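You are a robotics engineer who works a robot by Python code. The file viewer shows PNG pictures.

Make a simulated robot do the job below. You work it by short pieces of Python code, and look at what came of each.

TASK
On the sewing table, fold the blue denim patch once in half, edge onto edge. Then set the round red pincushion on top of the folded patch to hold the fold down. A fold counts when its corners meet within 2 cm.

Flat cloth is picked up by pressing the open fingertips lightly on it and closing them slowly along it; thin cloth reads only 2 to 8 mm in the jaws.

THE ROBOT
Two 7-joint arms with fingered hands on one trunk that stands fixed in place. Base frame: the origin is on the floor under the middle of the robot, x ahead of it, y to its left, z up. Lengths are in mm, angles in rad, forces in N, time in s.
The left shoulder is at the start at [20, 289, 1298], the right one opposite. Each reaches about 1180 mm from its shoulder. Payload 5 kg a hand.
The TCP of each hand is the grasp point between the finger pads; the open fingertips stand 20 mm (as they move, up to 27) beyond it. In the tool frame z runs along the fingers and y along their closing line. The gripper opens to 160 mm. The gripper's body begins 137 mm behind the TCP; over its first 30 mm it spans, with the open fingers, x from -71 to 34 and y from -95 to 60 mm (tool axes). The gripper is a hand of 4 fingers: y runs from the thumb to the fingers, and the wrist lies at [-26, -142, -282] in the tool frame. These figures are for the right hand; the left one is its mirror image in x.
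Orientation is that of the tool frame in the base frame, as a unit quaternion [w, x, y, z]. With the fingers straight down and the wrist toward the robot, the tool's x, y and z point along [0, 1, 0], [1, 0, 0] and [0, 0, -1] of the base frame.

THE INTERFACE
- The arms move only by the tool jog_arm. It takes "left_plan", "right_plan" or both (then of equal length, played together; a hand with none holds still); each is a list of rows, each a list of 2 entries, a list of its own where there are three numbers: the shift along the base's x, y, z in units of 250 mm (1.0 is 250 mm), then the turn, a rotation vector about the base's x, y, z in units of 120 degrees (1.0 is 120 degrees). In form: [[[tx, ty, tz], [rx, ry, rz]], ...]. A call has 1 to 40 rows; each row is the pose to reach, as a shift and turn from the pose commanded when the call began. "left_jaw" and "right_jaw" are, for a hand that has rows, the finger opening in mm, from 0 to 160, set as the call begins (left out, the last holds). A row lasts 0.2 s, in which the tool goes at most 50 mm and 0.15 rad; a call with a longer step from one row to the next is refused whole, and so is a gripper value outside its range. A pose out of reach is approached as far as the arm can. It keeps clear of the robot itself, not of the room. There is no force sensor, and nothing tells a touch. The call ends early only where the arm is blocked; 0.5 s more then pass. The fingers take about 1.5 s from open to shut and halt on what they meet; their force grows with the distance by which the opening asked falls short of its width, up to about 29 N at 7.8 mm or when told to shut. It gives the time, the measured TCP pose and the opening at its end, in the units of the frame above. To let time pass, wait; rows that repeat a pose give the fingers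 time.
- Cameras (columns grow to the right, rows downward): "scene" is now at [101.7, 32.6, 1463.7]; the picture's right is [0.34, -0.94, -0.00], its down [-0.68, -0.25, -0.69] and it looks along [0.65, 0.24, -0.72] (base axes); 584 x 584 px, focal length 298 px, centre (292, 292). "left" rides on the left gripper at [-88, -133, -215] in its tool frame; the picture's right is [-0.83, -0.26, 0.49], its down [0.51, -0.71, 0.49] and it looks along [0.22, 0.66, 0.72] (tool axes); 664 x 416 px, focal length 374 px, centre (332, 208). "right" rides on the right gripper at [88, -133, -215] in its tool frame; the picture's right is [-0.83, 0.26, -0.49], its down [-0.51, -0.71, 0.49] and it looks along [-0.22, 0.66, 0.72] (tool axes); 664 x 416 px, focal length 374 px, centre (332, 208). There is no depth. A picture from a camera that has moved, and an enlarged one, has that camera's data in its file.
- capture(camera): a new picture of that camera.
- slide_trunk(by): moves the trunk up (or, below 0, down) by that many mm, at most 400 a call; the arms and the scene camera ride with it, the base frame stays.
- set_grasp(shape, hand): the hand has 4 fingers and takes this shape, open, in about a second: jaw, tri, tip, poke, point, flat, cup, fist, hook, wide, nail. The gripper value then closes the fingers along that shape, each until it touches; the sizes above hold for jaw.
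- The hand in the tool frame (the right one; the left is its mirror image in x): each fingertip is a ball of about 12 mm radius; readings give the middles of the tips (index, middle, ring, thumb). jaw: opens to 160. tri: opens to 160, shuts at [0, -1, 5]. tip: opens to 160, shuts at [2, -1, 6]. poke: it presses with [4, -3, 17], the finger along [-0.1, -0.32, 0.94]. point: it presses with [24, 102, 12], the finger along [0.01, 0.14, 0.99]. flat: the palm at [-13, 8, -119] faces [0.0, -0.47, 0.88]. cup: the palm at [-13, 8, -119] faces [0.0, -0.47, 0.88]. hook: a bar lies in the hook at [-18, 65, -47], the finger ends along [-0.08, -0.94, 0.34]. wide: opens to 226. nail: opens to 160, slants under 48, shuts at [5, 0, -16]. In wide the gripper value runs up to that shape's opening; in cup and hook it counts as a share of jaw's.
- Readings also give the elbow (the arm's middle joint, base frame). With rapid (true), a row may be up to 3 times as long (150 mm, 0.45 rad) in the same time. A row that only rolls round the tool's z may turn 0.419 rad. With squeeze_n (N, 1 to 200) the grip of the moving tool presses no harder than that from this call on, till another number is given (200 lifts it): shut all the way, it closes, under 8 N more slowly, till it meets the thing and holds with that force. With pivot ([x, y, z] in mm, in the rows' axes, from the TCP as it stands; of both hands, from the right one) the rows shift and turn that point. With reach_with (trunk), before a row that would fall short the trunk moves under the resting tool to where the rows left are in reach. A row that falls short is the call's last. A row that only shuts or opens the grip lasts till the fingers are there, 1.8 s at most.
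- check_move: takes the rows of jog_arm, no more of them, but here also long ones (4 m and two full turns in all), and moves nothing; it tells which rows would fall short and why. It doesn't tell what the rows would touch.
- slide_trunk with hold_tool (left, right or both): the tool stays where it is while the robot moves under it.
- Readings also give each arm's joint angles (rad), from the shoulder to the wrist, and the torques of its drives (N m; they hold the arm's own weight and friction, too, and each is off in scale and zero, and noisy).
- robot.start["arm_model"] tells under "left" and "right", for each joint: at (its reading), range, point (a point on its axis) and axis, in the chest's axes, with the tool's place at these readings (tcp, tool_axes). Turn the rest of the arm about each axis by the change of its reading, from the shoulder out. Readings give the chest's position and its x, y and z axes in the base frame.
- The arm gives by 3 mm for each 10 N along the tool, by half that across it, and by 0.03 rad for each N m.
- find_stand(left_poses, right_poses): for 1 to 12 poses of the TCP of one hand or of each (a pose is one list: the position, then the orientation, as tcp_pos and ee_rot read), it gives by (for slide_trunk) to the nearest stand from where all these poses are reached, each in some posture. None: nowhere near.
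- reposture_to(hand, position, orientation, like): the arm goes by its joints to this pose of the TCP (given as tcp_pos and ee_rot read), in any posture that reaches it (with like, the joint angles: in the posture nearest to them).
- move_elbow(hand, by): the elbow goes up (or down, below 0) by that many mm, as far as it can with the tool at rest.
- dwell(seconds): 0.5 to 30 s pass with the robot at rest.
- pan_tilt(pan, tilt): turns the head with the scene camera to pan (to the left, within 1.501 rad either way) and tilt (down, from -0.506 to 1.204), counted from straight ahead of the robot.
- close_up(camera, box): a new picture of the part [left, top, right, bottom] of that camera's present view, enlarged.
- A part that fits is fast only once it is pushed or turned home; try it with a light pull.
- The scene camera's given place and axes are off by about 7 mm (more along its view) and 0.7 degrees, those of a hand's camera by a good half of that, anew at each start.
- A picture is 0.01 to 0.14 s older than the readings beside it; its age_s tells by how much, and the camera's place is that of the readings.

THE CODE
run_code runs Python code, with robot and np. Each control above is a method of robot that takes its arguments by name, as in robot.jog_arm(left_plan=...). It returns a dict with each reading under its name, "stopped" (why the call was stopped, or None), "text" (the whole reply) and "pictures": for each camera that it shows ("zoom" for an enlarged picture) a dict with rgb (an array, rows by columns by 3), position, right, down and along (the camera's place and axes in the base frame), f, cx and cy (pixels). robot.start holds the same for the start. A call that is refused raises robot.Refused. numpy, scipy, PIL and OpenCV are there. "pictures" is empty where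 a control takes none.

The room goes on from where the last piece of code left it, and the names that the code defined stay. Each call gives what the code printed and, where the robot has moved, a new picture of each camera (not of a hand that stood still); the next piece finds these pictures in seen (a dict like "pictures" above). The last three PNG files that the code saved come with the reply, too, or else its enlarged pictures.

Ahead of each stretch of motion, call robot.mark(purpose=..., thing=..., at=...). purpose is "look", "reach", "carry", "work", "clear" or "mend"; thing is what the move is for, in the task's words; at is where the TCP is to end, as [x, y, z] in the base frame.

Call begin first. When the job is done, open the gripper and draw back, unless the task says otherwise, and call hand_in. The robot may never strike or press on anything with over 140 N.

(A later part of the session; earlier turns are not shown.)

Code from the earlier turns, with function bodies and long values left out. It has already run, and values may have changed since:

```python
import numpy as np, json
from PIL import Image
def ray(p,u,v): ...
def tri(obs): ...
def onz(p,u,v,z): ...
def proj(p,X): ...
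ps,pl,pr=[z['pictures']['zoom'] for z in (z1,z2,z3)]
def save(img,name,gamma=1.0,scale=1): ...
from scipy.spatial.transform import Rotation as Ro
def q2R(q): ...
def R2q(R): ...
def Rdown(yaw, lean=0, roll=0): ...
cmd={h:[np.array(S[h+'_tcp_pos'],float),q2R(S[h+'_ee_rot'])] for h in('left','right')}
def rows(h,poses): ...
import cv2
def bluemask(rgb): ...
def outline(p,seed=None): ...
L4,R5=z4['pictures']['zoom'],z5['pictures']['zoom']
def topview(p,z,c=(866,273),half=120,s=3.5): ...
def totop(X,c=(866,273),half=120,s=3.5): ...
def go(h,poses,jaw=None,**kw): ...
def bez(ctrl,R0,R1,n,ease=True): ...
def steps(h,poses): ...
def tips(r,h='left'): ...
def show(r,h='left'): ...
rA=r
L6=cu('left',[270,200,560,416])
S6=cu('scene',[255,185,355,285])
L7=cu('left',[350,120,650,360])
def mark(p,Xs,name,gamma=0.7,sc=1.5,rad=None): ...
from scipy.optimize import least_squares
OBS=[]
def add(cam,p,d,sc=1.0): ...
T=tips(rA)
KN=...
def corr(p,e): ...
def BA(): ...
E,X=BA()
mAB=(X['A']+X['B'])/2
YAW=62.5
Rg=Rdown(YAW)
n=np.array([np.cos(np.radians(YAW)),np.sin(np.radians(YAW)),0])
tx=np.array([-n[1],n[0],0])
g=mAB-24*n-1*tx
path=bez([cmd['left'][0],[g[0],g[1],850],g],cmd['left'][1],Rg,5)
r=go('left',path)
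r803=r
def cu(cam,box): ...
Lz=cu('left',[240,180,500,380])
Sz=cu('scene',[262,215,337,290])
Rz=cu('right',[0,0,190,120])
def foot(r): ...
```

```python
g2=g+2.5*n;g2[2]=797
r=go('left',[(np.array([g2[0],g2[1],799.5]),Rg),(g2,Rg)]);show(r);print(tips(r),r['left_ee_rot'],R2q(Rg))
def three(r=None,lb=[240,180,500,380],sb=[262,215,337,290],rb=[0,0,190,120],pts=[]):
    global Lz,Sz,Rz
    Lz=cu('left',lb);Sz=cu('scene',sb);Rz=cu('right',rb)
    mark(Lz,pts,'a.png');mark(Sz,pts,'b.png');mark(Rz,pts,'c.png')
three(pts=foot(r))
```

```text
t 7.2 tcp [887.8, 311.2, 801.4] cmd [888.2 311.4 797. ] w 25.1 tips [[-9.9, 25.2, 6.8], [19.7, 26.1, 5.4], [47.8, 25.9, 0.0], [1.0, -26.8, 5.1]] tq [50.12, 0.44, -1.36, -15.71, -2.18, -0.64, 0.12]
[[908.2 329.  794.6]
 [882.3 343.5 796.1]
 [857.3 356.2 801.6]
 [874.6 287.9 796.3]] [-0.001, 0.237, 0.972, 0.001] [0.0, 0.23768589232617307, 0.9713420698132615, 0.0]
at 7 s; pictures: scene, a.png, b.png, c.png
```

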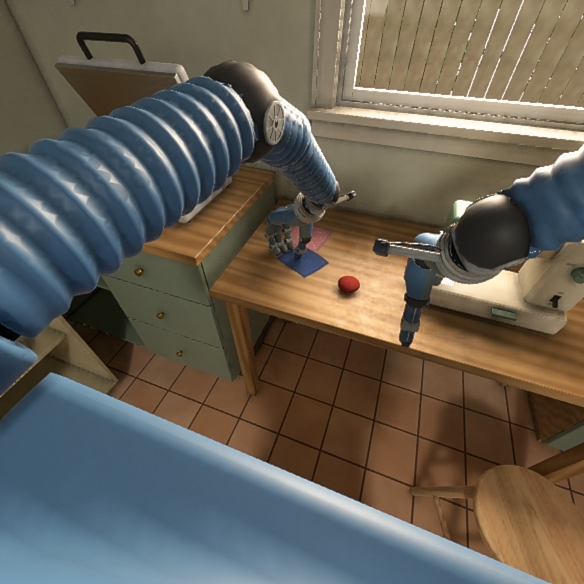

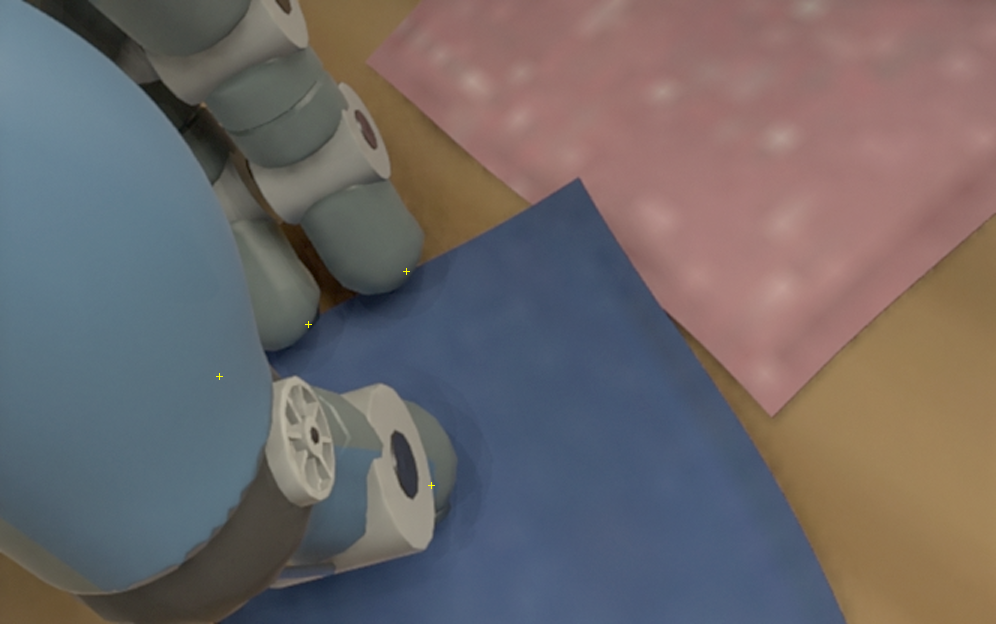

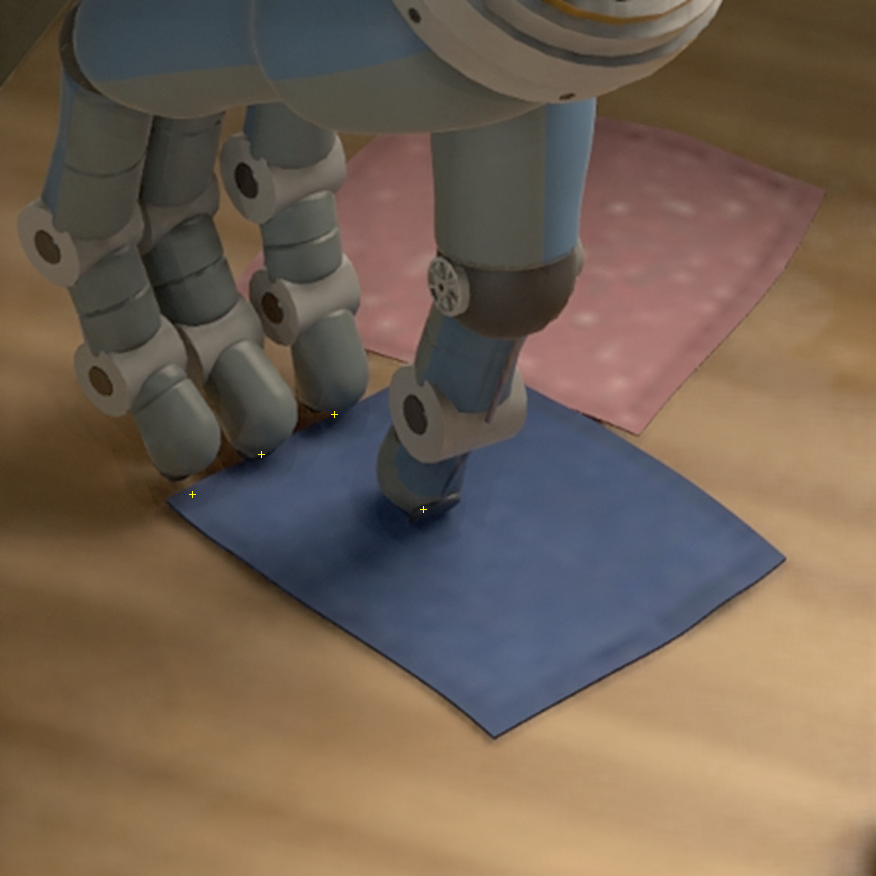

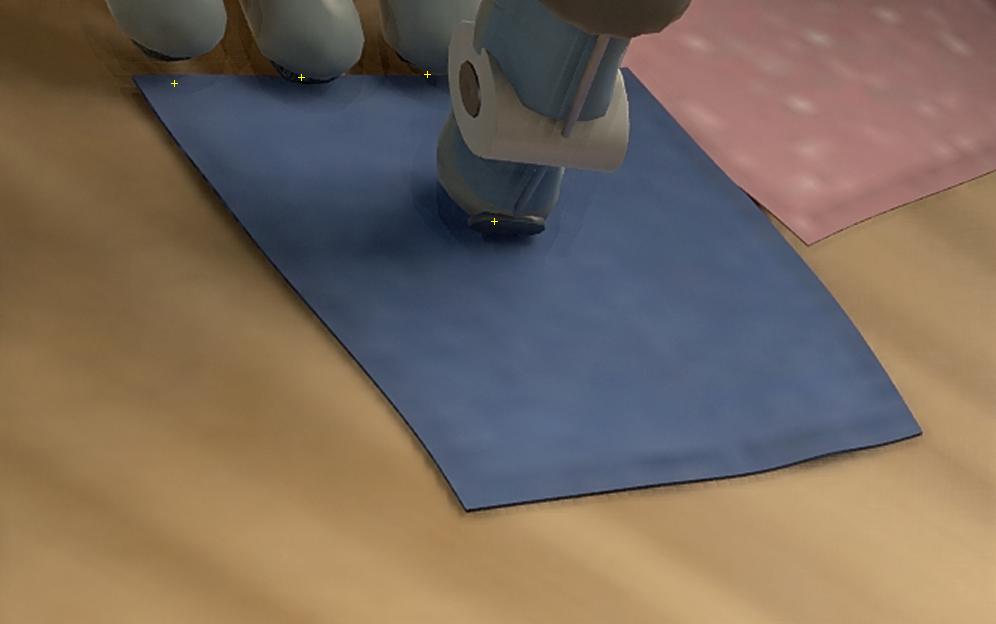

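```python
robot.mark(purpose='work',thing='blue denim patch (pinch its edge)',at=[float(g2[0]),float(g2[1]),799])
g3=g2+[0,0,1.5]
Rp=Rdown(YAW,-1.0)
r=go('left',[(g3,Rp)],jaw=21);show(r)
r=go('left',[(g3,Rp)],jaw=16);show(r);print(tips(r))
three()
```

```text
t 8.0 tcp [886.6, 312.0, 798.2] cmd [888.2 311.4 798.5] w 21.6 tips [[-9.4, 16.5, 4.4], [19.6, 19.7, 3.8], [48.0, 18.6, -0.2], [-0.5, -11.3, 1.1]] tq [54.57, -1.89, -1.93, -16.85, -2.27, -0.36, 0.45]
t 8.9 tcp [886.7, 312.5, 799.2] cmd [888.2 311.4 798.5] w 14.6 tips [[-10.5, 16.1, 5.8], [19.0, 19.0, 5.0], [47.9, 16.4, 0.4], [-0.8, -15.4, 2.5]] tq [52.29, -2.55, -1.14, -17.42, -2.16, -0.56, 0.23]
[[903.4 321.9 793.2]
 [878.6 338.1 794. ]
 [851.7 349.1 798.6]
 [880.3 298.4 796.9]]
at 9 s; pictures: scene, left, a.png, b.png, c.png
```

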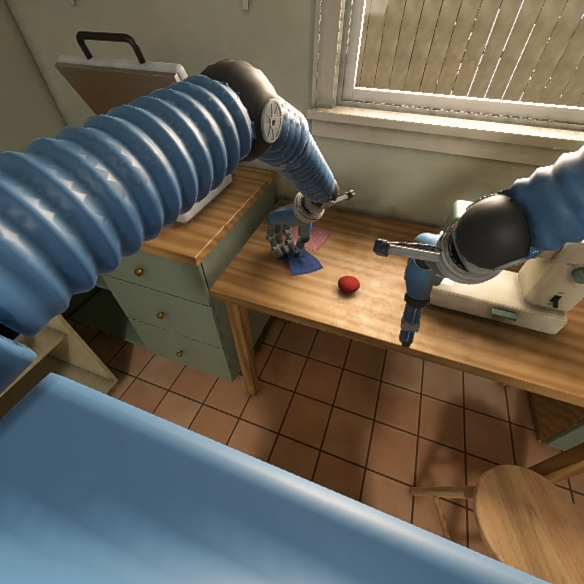

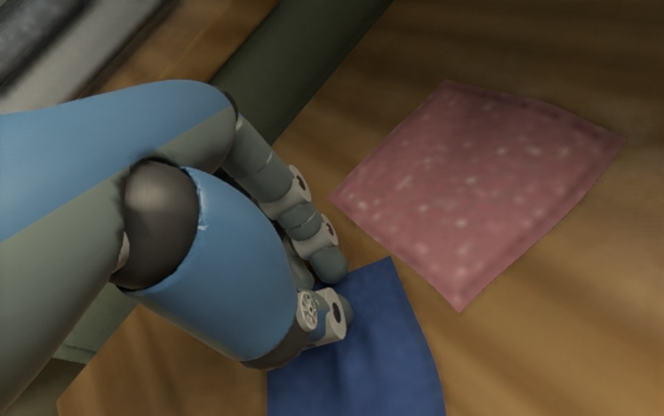

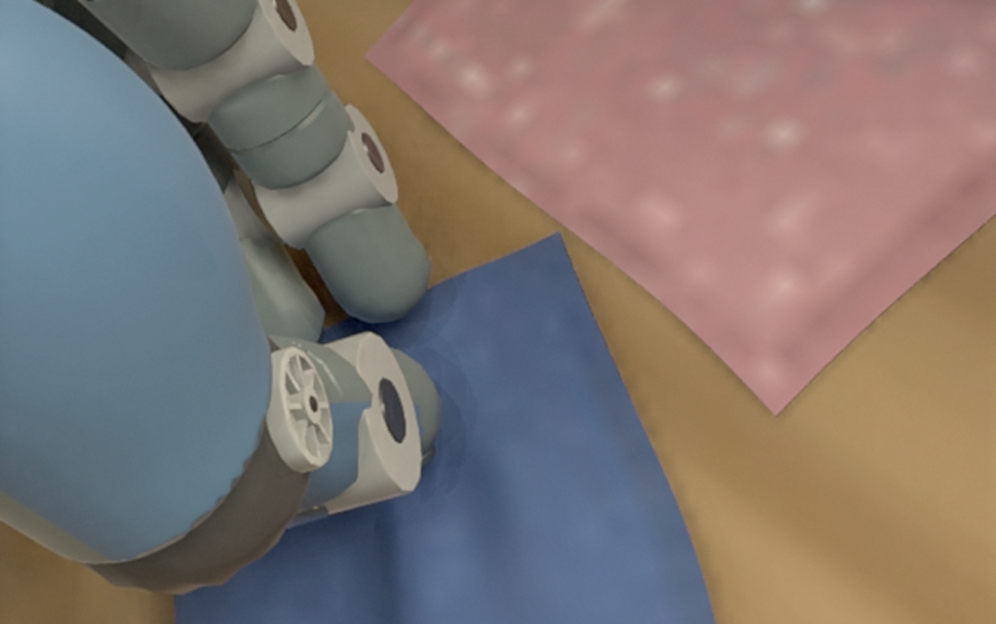

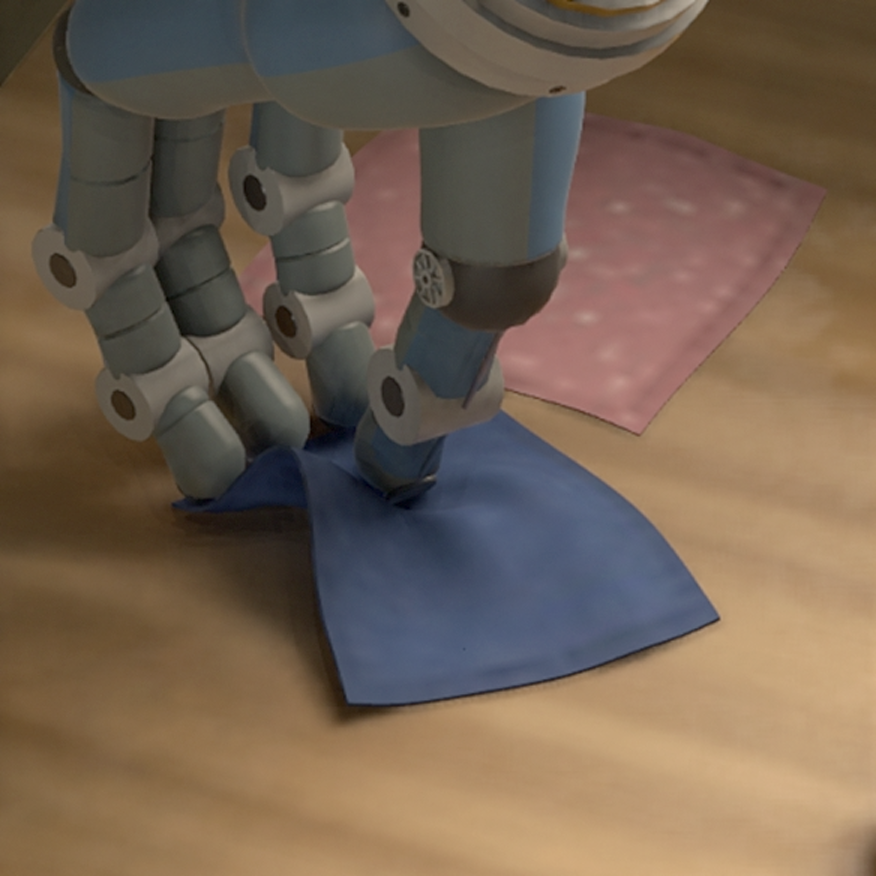

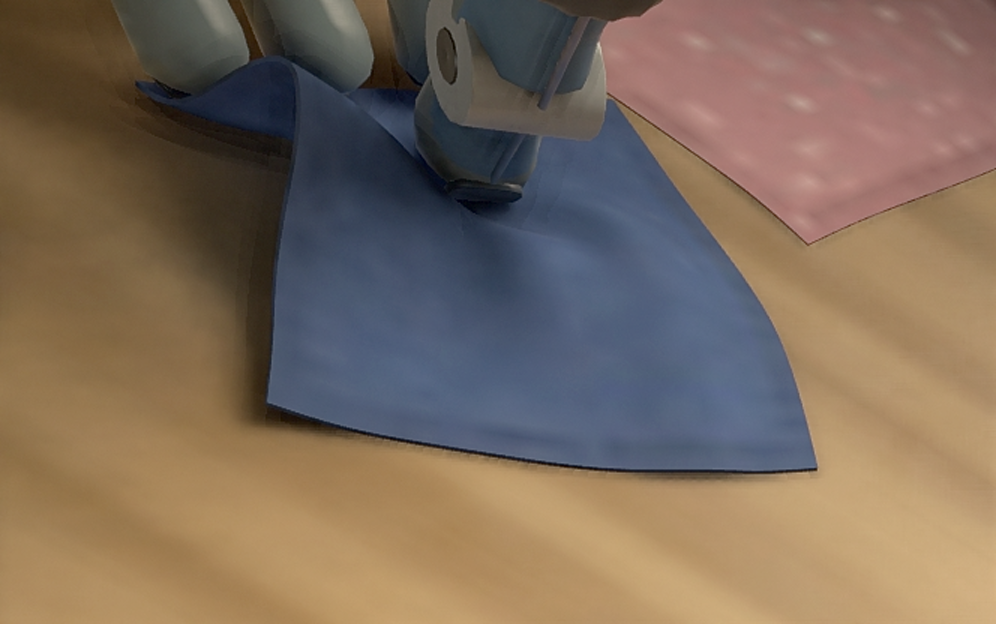

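```python
print('B',tri([(Lz,560/1.5,233/1.5),(Sz,499/1.5,411/1.5)]))
for k,a,b in (('A',(135,83),(172,505)),('D',(267,404),(346,704)),('C',(817,469),(720,619)),('ridge',(293,62),(297,452))):
    print(k,tri([(Rz,a[0]/1.5,a[1]/1.5),(Sz,b[0]/1.5,b[1]/1.5)]),onz(Rz,a[0]/1.5,a[1]/1.5,783),onz(Sz,b[0]/1.5,b[1]/1.5,783))
print(r['text'])
L8=cu('left',[255,235,385,345]);S8=cu('scene',[272,235,317,280]);R8=cu('right',[15,0,120,66])
mark(L8,tips(r),'a.png',0.55,rad=12);mark(S8,tips(r),'b.png',0.55,rad=12);mark(R8,tips(r),'c.png',0.55,rad=12)
```

```text
B (array([934.6, 290.2, 780.6]), [8.6, 8.6])
A (array([850.6, 360.2, 780.8]), [0.1, 0.1]) [848.5 358.3 783. ] [848.3 359.1 783. ]
D (array([786.4, 280.6, 780.3]), [0.1, 0.1]) [784.2 278.8 783. ] [783.9 279.7 783. ]
C (array([863.7, 191.6, 775.5]), [0.4, 0.4]) [857.  188.8 783. ] [854.9 189.6 783. ]
ridge (array([847. , 317.8, 817.1]), [1.0, 1.0]) [883.2 345.8 783. ] [884.6 332.5 783. ]
time: 8.9
left_tcp_pos: [886.7, 312.5, 799.2]
left_ee_rot: [-0.001, 0.237, 0.972, -0.006]
left_width: 14.6
left_shape: jaw
left_fingertips: [[-10.5, 16.1, 5.8], [19.0, 19.0, 5.0], [47.9, 16.4, 0.4], [-0.8, -15.4, 2.5]]
left_joint angles: [1.747, -0.117, 0.012, 0.909, -0.876, -0.792, 1.834]
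left_joint torques: [52.29, -2.55, -1.14, -17.42, -2.16, -0.56, 0.23]
left_elbow: [463.8, 237.1, 1342.4]
right_tcp_pos: [596.2, -64.6, 974.6]
right_ee_rot: [0.0, 0.707, 0.708, -0.001]
right_width: 159.6
right_shape: jaw
right_fingertips: [[11.7, 91.2, 5.1], [-18.9, 91.6, 6.1], [-47.4, 92.9, -0.3], [-0.7, -93.1, 3.0]]
right_joint angles: [2.313, 0.171, 0.658, 2.154, 1.051, 0.799, -0.988]
right_joint torques: [37.91, 3.03, 12.96, -8.16, -1.79, 1.86, 0.4]
right_elbow: [365.0, -344.0, 1579.5]
left joints allow a turn about the tool's z of: [1.047, -0.349]
trunk travel left (down, up): [-300.0, 390.0]
chest position: [10.8, 0.3, 1297.6]
chest axes: [[1.0, 0.0, -0.0086], [0.0, 1.0, -0.0003], [0.0086, 0.0003, 1.0]]
head pan, tilt: [0.351, 0.799]
at 9 s; pictures: a.png, b.png, c.png
```

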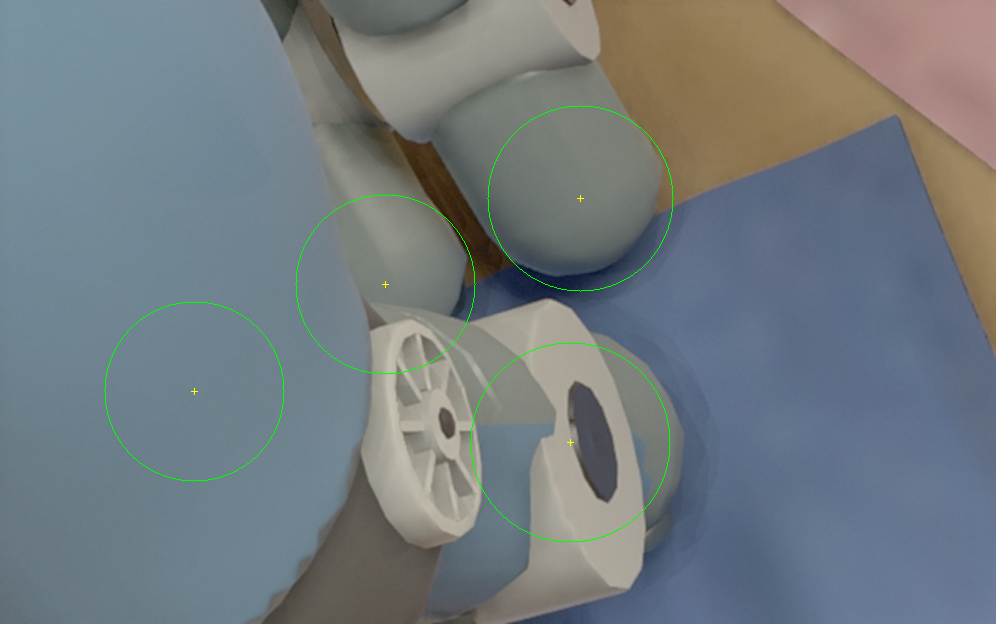

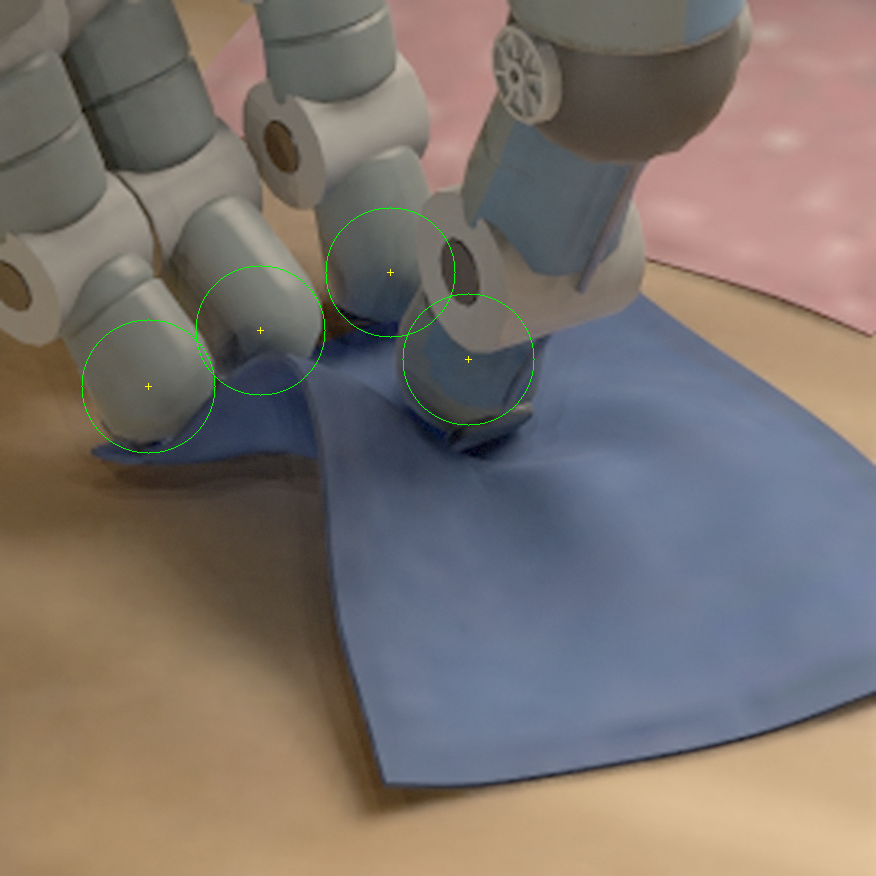

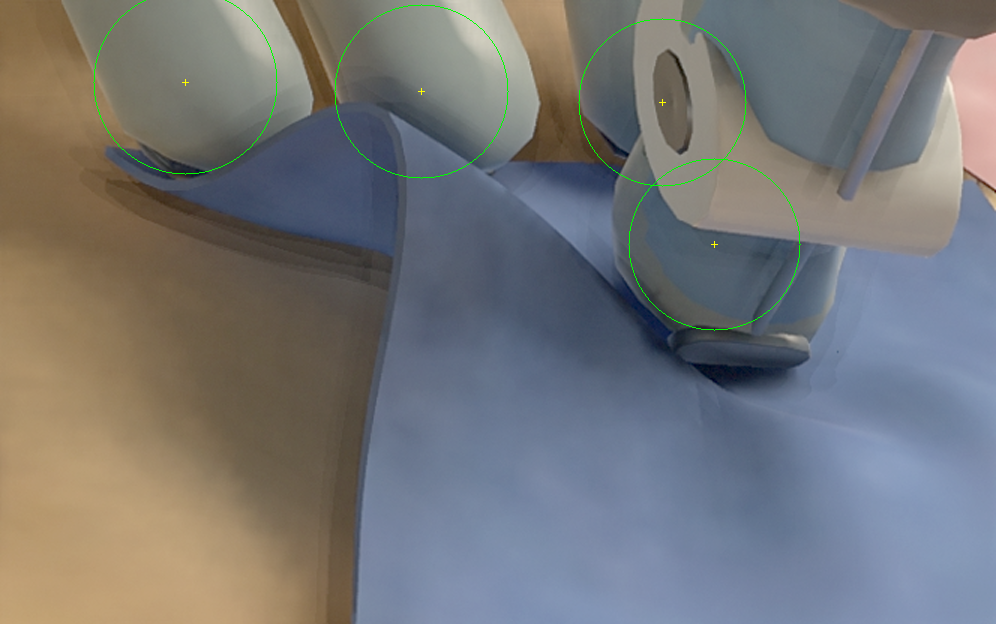

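```python
print('B',onz(Lz,560/1.5,233/1.5,783),'edge',[onz(L8,a/1.5,b/1.5,783) for a,b in((897,116),(655,213),(480,282))])
l2=cu('left',[180,150,560,416])
ims=[]
for p in (l2,Sz,Rz):
    im=topview(p,783,half=110,s=2.6).copy()
    im=(255*(im/255.)**0.6).astype(np.uint8)
    for t in totop(tips(r),half=110,s=2.6):cv2.circle(im,tuple(t.round().astype(int).tolist()),4,(255,255,0),1)
    for t in totop(tips(r803),half=110,s=2.6):cv2.circle(im,tuple(t.round().astype(int).tolist()),4,(255,0,0),1)
    cv2.polylines(im,[totop(np.array([X[k] for k in 'ABCD']),half=110,s=2.6).round().astype(np.int32)],True,(255,0,0),1)
    ims.append(im)
Image.fromarray(np.hstack(ims)).save('a.png')
```

```text
B [936.5 298.6 783. ] edge [array([936.3, 298. , 783. ]), array([907.9, 318.4, 783. ]), array([886.1, 334.3, 783. ])]
at 9 s; pictures: a.png
```

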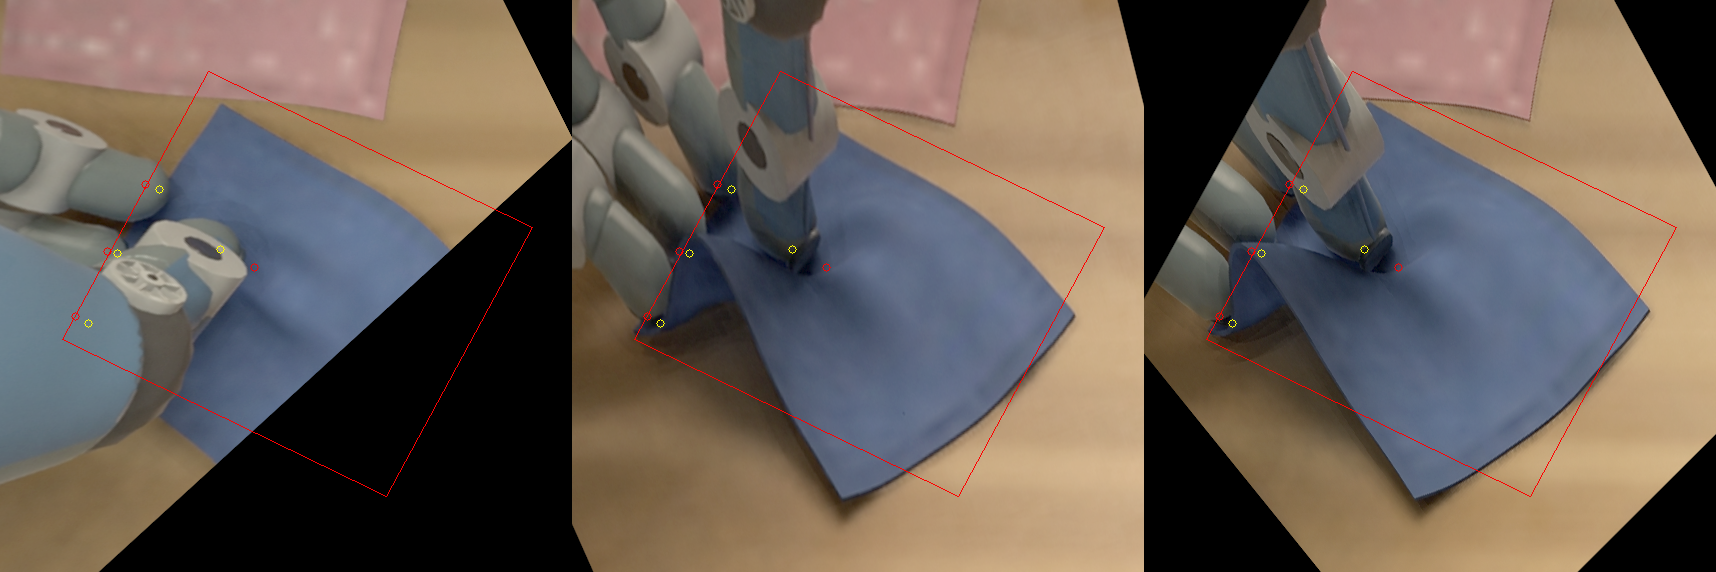

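```python
up=g3-12*n+[0,0,26]
robot.mark(purpose='mend',thing='blue denim patch (let it lie flat again)',at=[float(v) for v in up])
r=go('left',[(g3+[0,0,2],Rg),(g3+[0,0,12]-2*n,Rg),(up,Rg)],jaw=30);show(r);print(tips(r))
three(lb=[220,176,580,416])
```

```text
t 10.4 tcp [881.8, 299.2, 825.9] cmd [882.7 300.8 824.5] w 29.2 tips [[-9.9, 27.5, 6.4], [18.9, 27.7, 5.9], [48.2, 27.9, 0.3], [-0.6, -28.3, 4.6]] tq [55.04, -0.11, -2.17, -17.79, -2.46, -0.83, 0.36]
[[903.2 319.1 819.6]
 [877.8 332.5 820.1]
 [851.9 346.2 825.8]
 [869.3 273.8 821.2]]
at 10 s; pictures: scene, left, a.png, b.png, c.png
```

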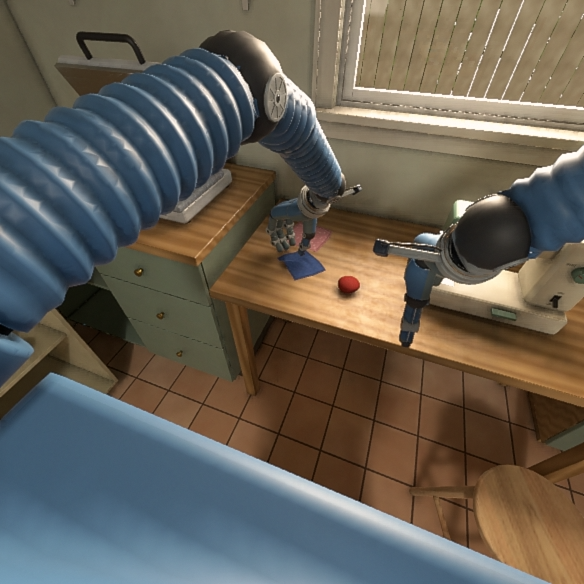

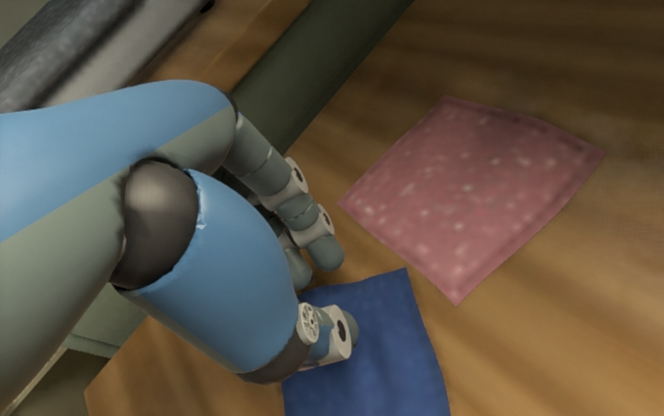

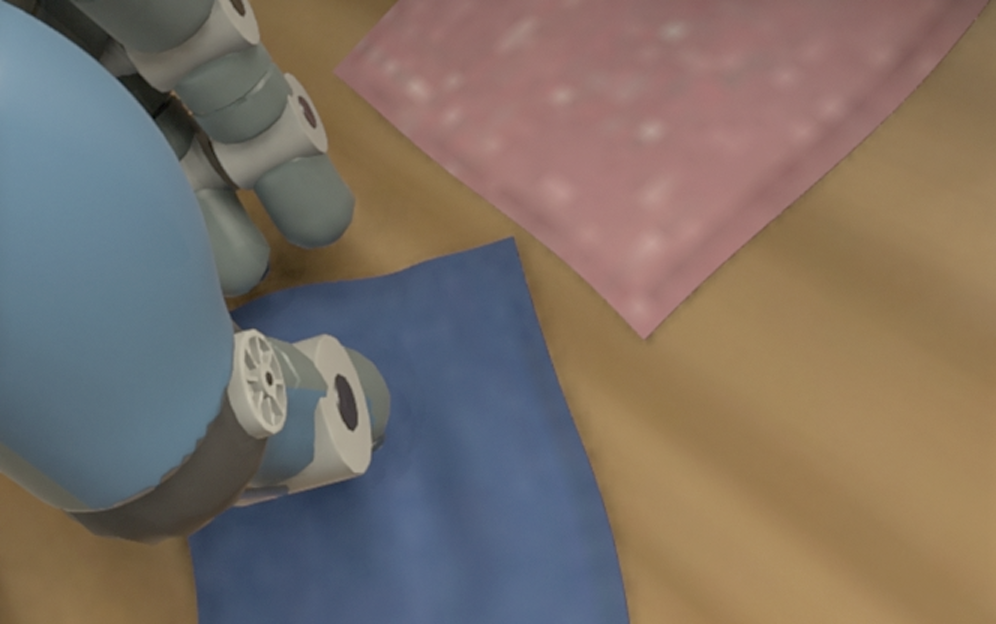

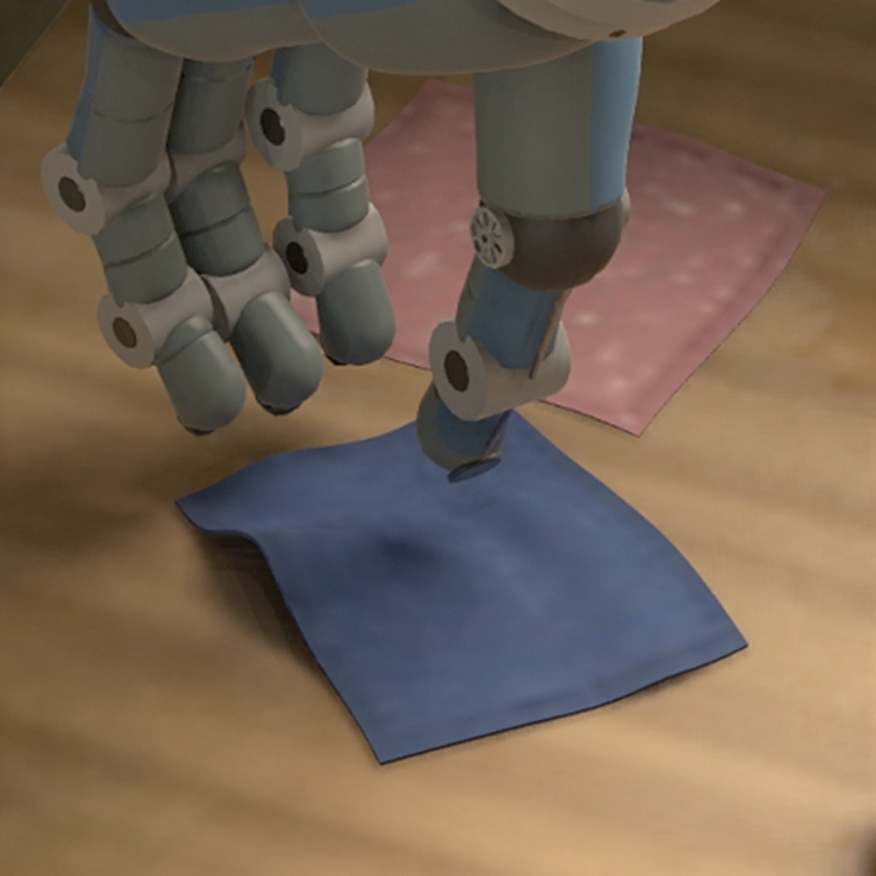

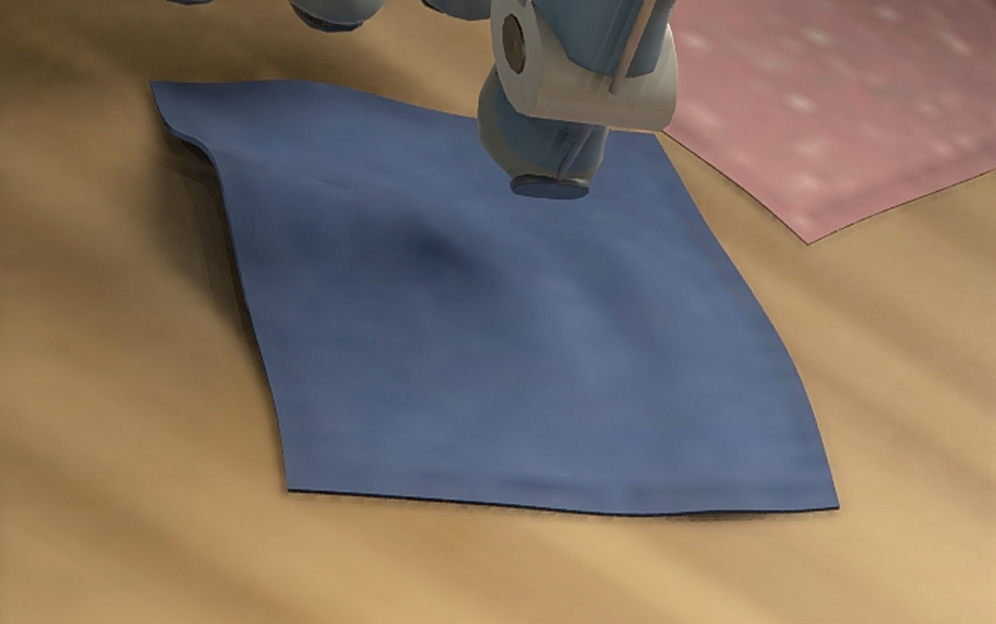

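```python
Q={}
Q['B']=onz(Lz,514/1.5,237/1.5,783);print('B',Q['B'],onz(Sz,513/1.5,411/1.5,783))
for k,a,b in (('A',(150,81),(176,502)),('D',(288,490),(381,764)),('C',(839,508),(748,646)),('ridge',(212,156),(256,540))):
    t=tri([(Rz,a[0]/1.5,a[1]/1.5),(Sz,b[0]/1.5,b[1]/1.5)]);z=786 if k=='A' else 782.5
    Q[k]=(onz(Rz,a[0]/1.5,a[1]/1.5,z)+onz(Sz,b[0]/1.5,b[1]/1.5,z))/2
    print(k,t,Q[k])
for a,b in ('AB','BC','DC','AD','AC','BD'):
    d=Q[b]-Q[a];print(a,b,round(np.linalg.norm(d),1),round(np.degrees(np.arctan2(d[1],d[0])),1))
ims=[]
for p in (Lz,Sz,Rz):
    im=topview(p,783,half=110,s=2.6).copy()
    im=(255*(im/255.)**0.6).astype(np.uint8)
    cv2.polylines(im,[totop(np.array([Q[k] for k in 'ABCD']),half=110,s=2.6).round().astype(np.int32)],True,(255,0,0),1)
    ims.append(im)
Image.fromarray(np.hstack(ims)).save('a.png')
R8=cu('right',[15,5,170,105]);g_=R8['rgb'].astype(float)[...,2];g_=np.clip((g_-50)/(120-50),0,1)*255
Image.fromarray(g_.astype(np.uint8)).resize((1328,832),Image.BICUBIC).save('b.png')
```

```text
B [933.3 284.3 783. ] [926.7 276.5 783. ]
A (array([856.2, 361.1, 777.9]), [0.1, 0.1]) [848.  355.9 786. ]
D (array([770.8, 264.3, 776.7]), [0.1, 0.1]) [765.9 261.6 782.5]
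C (array([856.7, 180.9, 774.4]), [0.4, 0.4]) [848.5 178.5 782.5]
ridge (array([828.9, 324.1, 795.8]), [0.3, 0.3]) [842.2 332.2 782.5]
A B 111.3 -40.0
B C 135.6 -128.7
D C 117.2 -45.2
A D 125.1 -131.1
A C 177.4 -89.8
B D 168.9 -172.3
at 10 s; pictures: a.png, b.png
```

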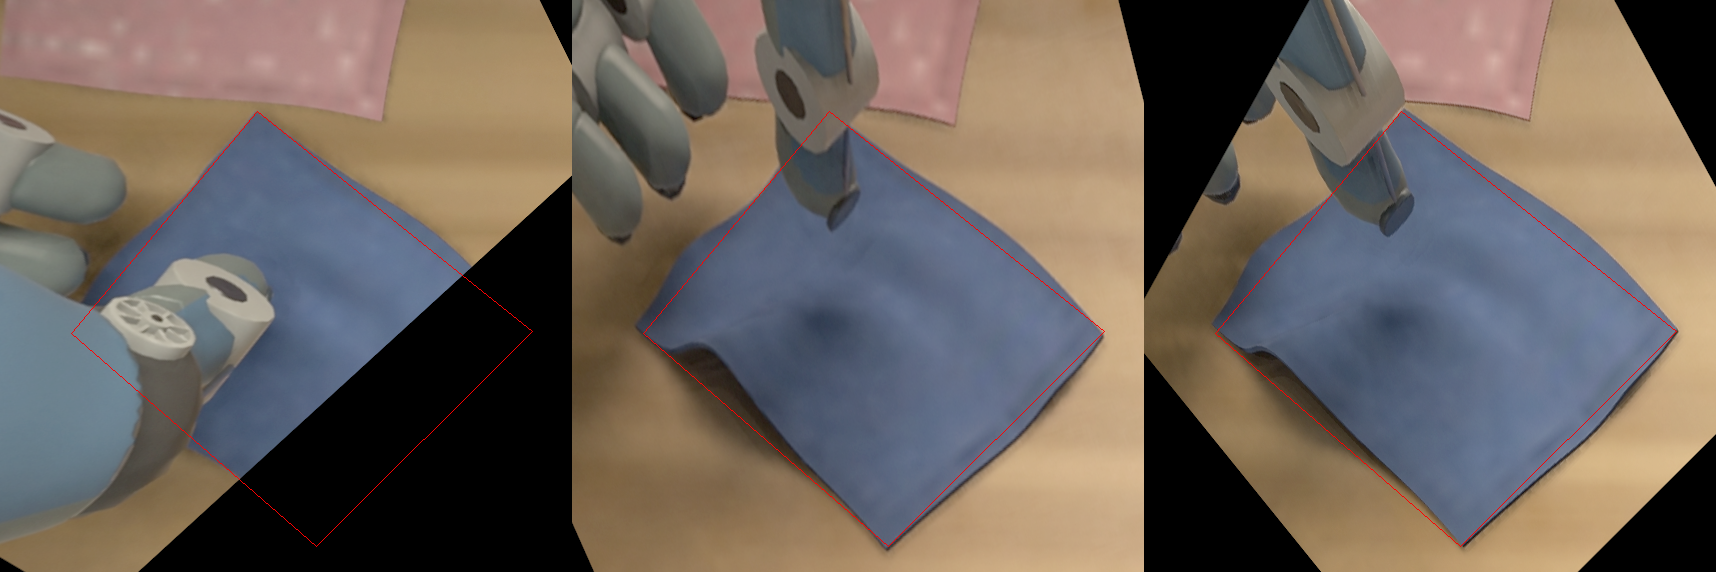

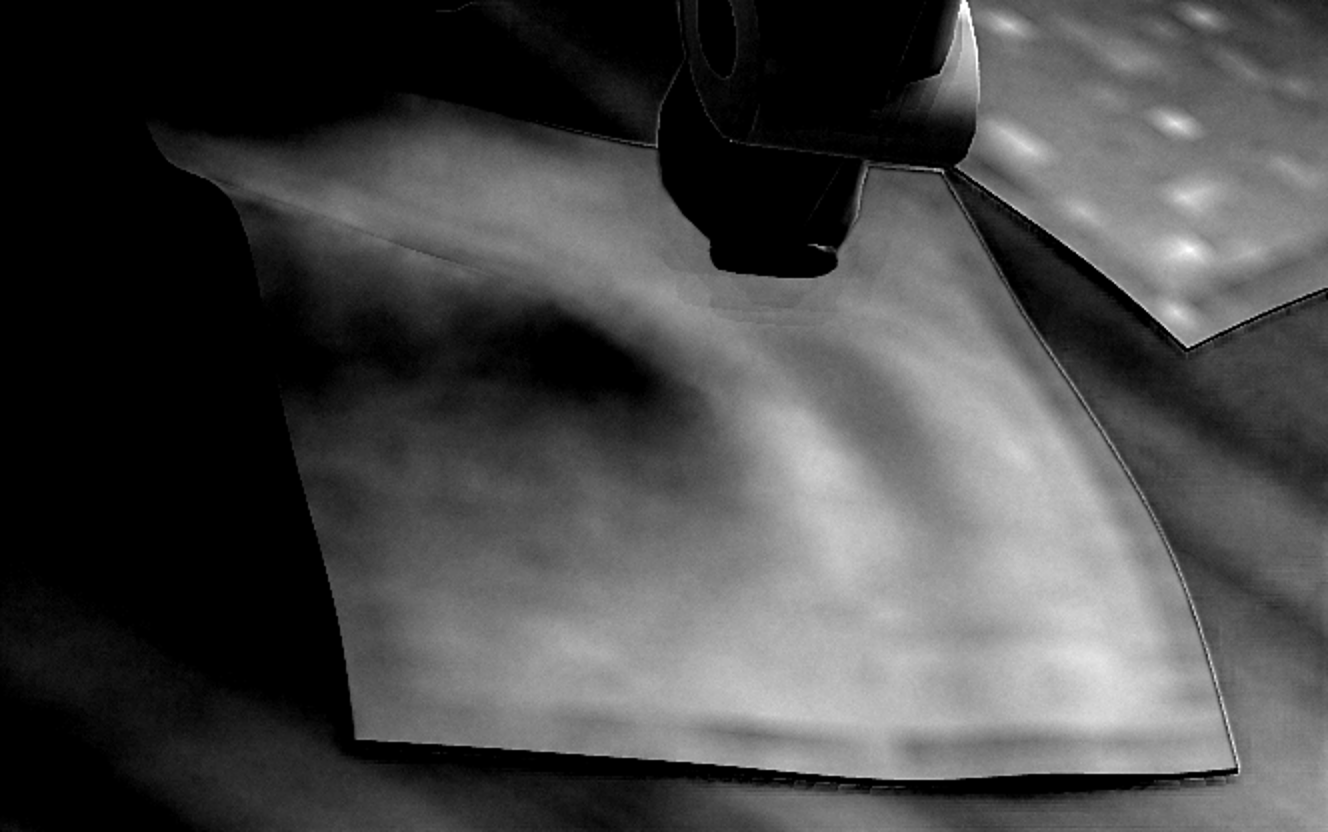

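```python
YAW=47.;Rg=Rdown(YAW);n=np.array([np.cos(np.radians(YAW)),np.sin(np.radians(YAW)),0]);tx=np.array([-n[1],n[0],0])
c0=sum(Q[k] for k in 'ABCD')/4;g=c0-8*tx+0.5*n;g[2]=805;print(c0,g)
path=bez([cmd['left'][0],[g[0],g[1],828],g],cmd['left'][1],Rg,5)
print(steps('left',path))
robot.mark(purpose='reach',thing='blue denim patch (its middle line)',at=[float(g[0]),float(g[1]),799])
r=go('left',path,jaw=55);show(r);print(tips(r))
three(lb=[220,176,580,416],pts=foot(r))
```

```text
[848.9 270.1 783.5] [855.1 265.  805. ]
(np.float64(14.98814186867864), 0.067090456446662)
t 11.9 tcp [853.4, 264.0, 804.6] cmd [855.1 265.  805. ] w 52.5 tips [[-10.2, 39.0, 6.8], [19.6, 39.8, 5.3], [47.6, 40.7, -0.4], [0.3, -41.4, 5.1]] tq [52.81, 0.32, -1.88, -16.16, -1.61, -0.91, 0.15]
[[887.5 285.5 797.7]
 [866.3 306.4 799.2]
 [846.4 326.2 804.9]
 [824.9 234.  799.6]]
at 12 s; pictures: scene, left, a.png, b.png, c.png
```

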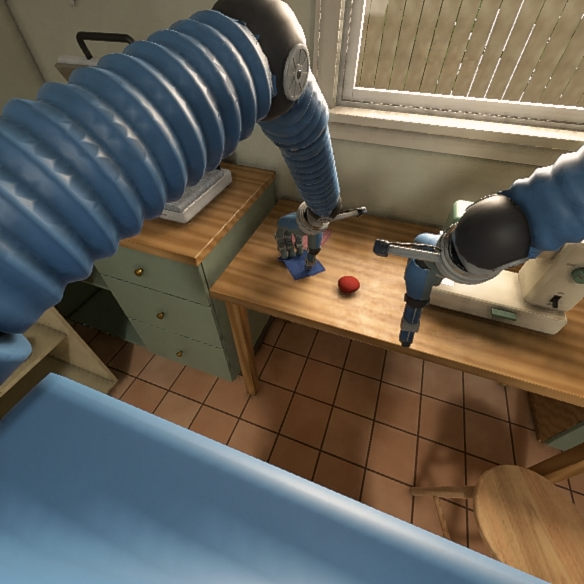

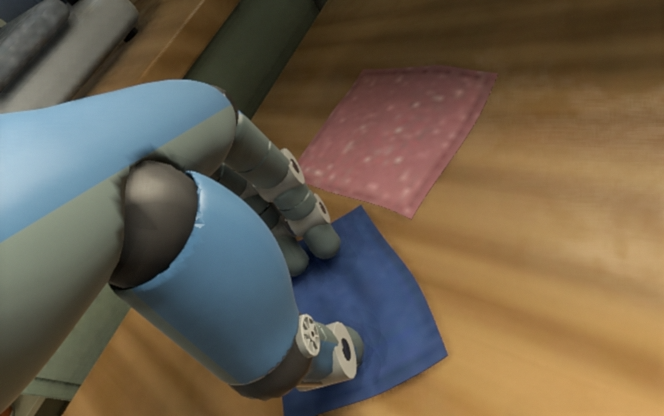

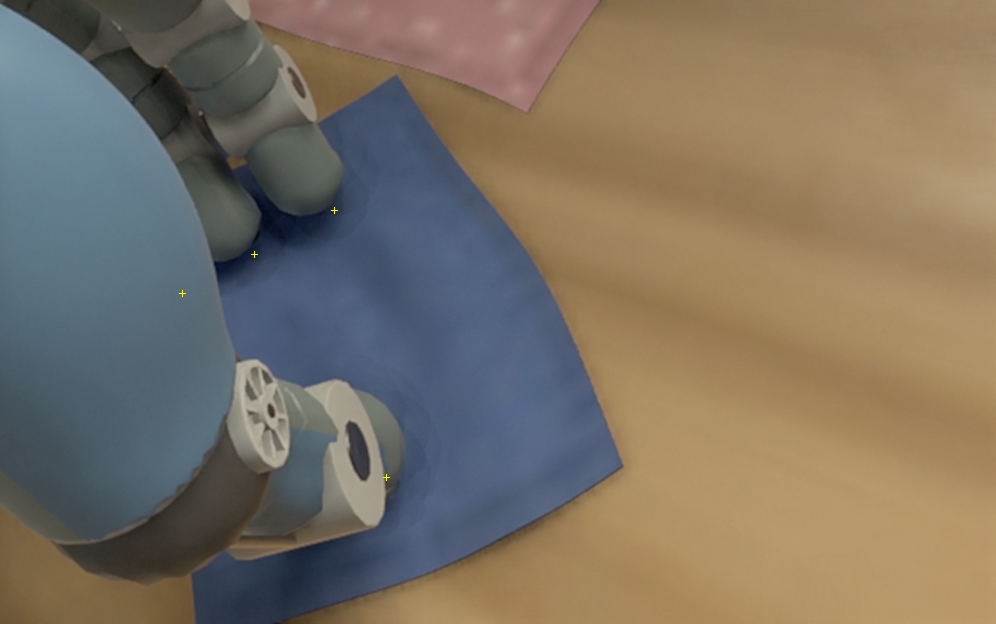

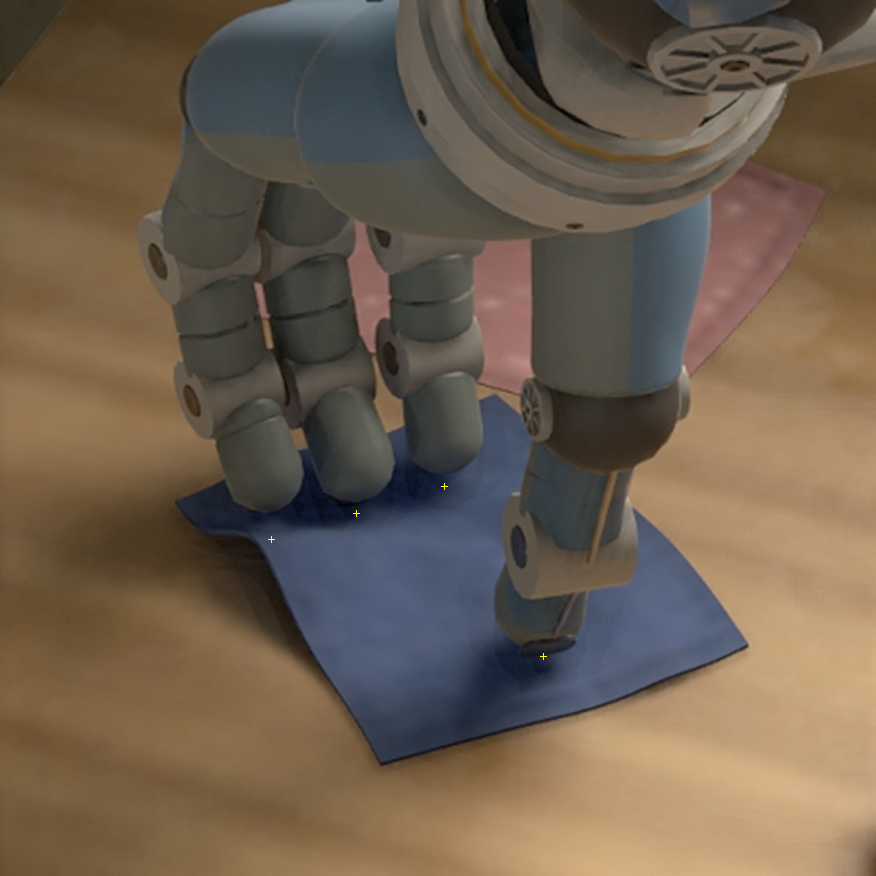

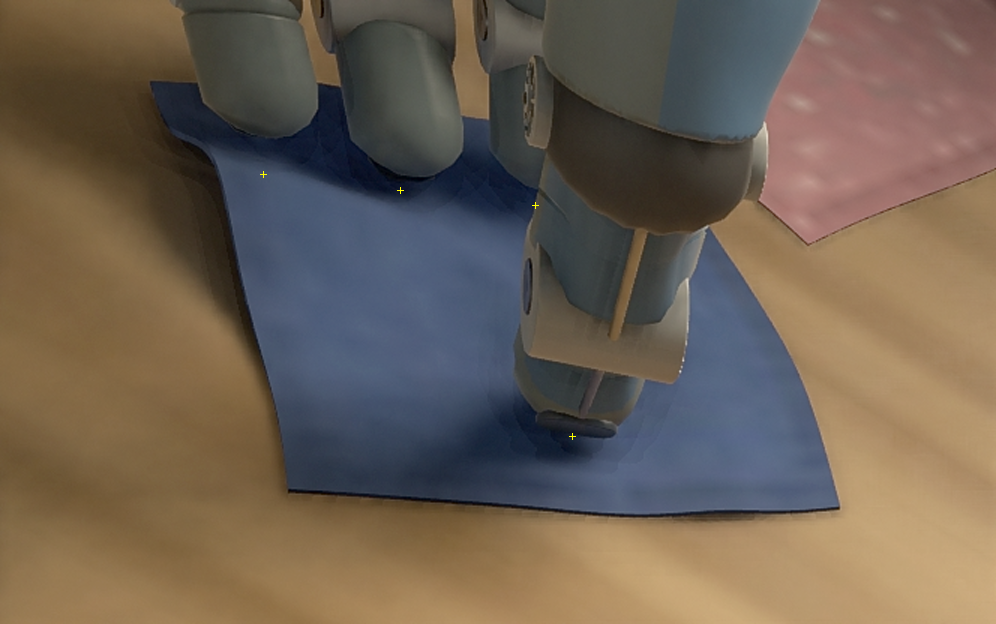

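```python
Rp=Rdown(YAW,-0.8)
g2=g+1.5*n;g2[2]=799.3
robot.mark(purpose='work',thing='blue denim patch (pinch up its middle line)',at=[float(v) for v in g2])
r=go('left',[(g2+[0,0,2],Rp),(g2,Rp)]);show(r);print(tips(r))
g3=g2-[0,0,0.8]
r=go('left',[(g3,Rp)],jaw=0,squeeze_n=7);show(r);print(tips(r))
three(lb=[220,176,580,416])
```

```text
t 12.7 tcp [855.8, 265.6, 801.0] cmd [856.1 266.1 799.3] w 52.6 tips [[-10.2, 39.0, 6.8], [19.6, 39.8, 5.3], [47.6, 40.7, -0.4], [0.3, -41.4, 5.1]] tq [50.03, -0.12, -2.13, -15.49, -1.77, -0.52, 0.16]
[[889.8 287.1 793.9]
 [868.6 308.  795.5]
 [848.8 327.8 801.2]
 [827.3 235.5 796.2]]
t 13.5 tcp [857.2, 263.9, 802.1] cmd [856.1 266.1 798.5] w 35.4 tips [[-9.7, 31.1, 6.3], [19.1, 30.6, 5.3], [48.8, 30.5, -0.1], [0.0, -31.2, 4.5]] tq [49.35, -0.06, -2.14, -15.26, -1.34, -0.68, 0.06]
[[885.5 279.9 795.6]
 [864.2 299.3 796.7]
 [842.5 319.5 802.2]
 [835.8 241.1 797.8]]
at 14 s; pictures: scene, left, a.png, b.png, c.png
```

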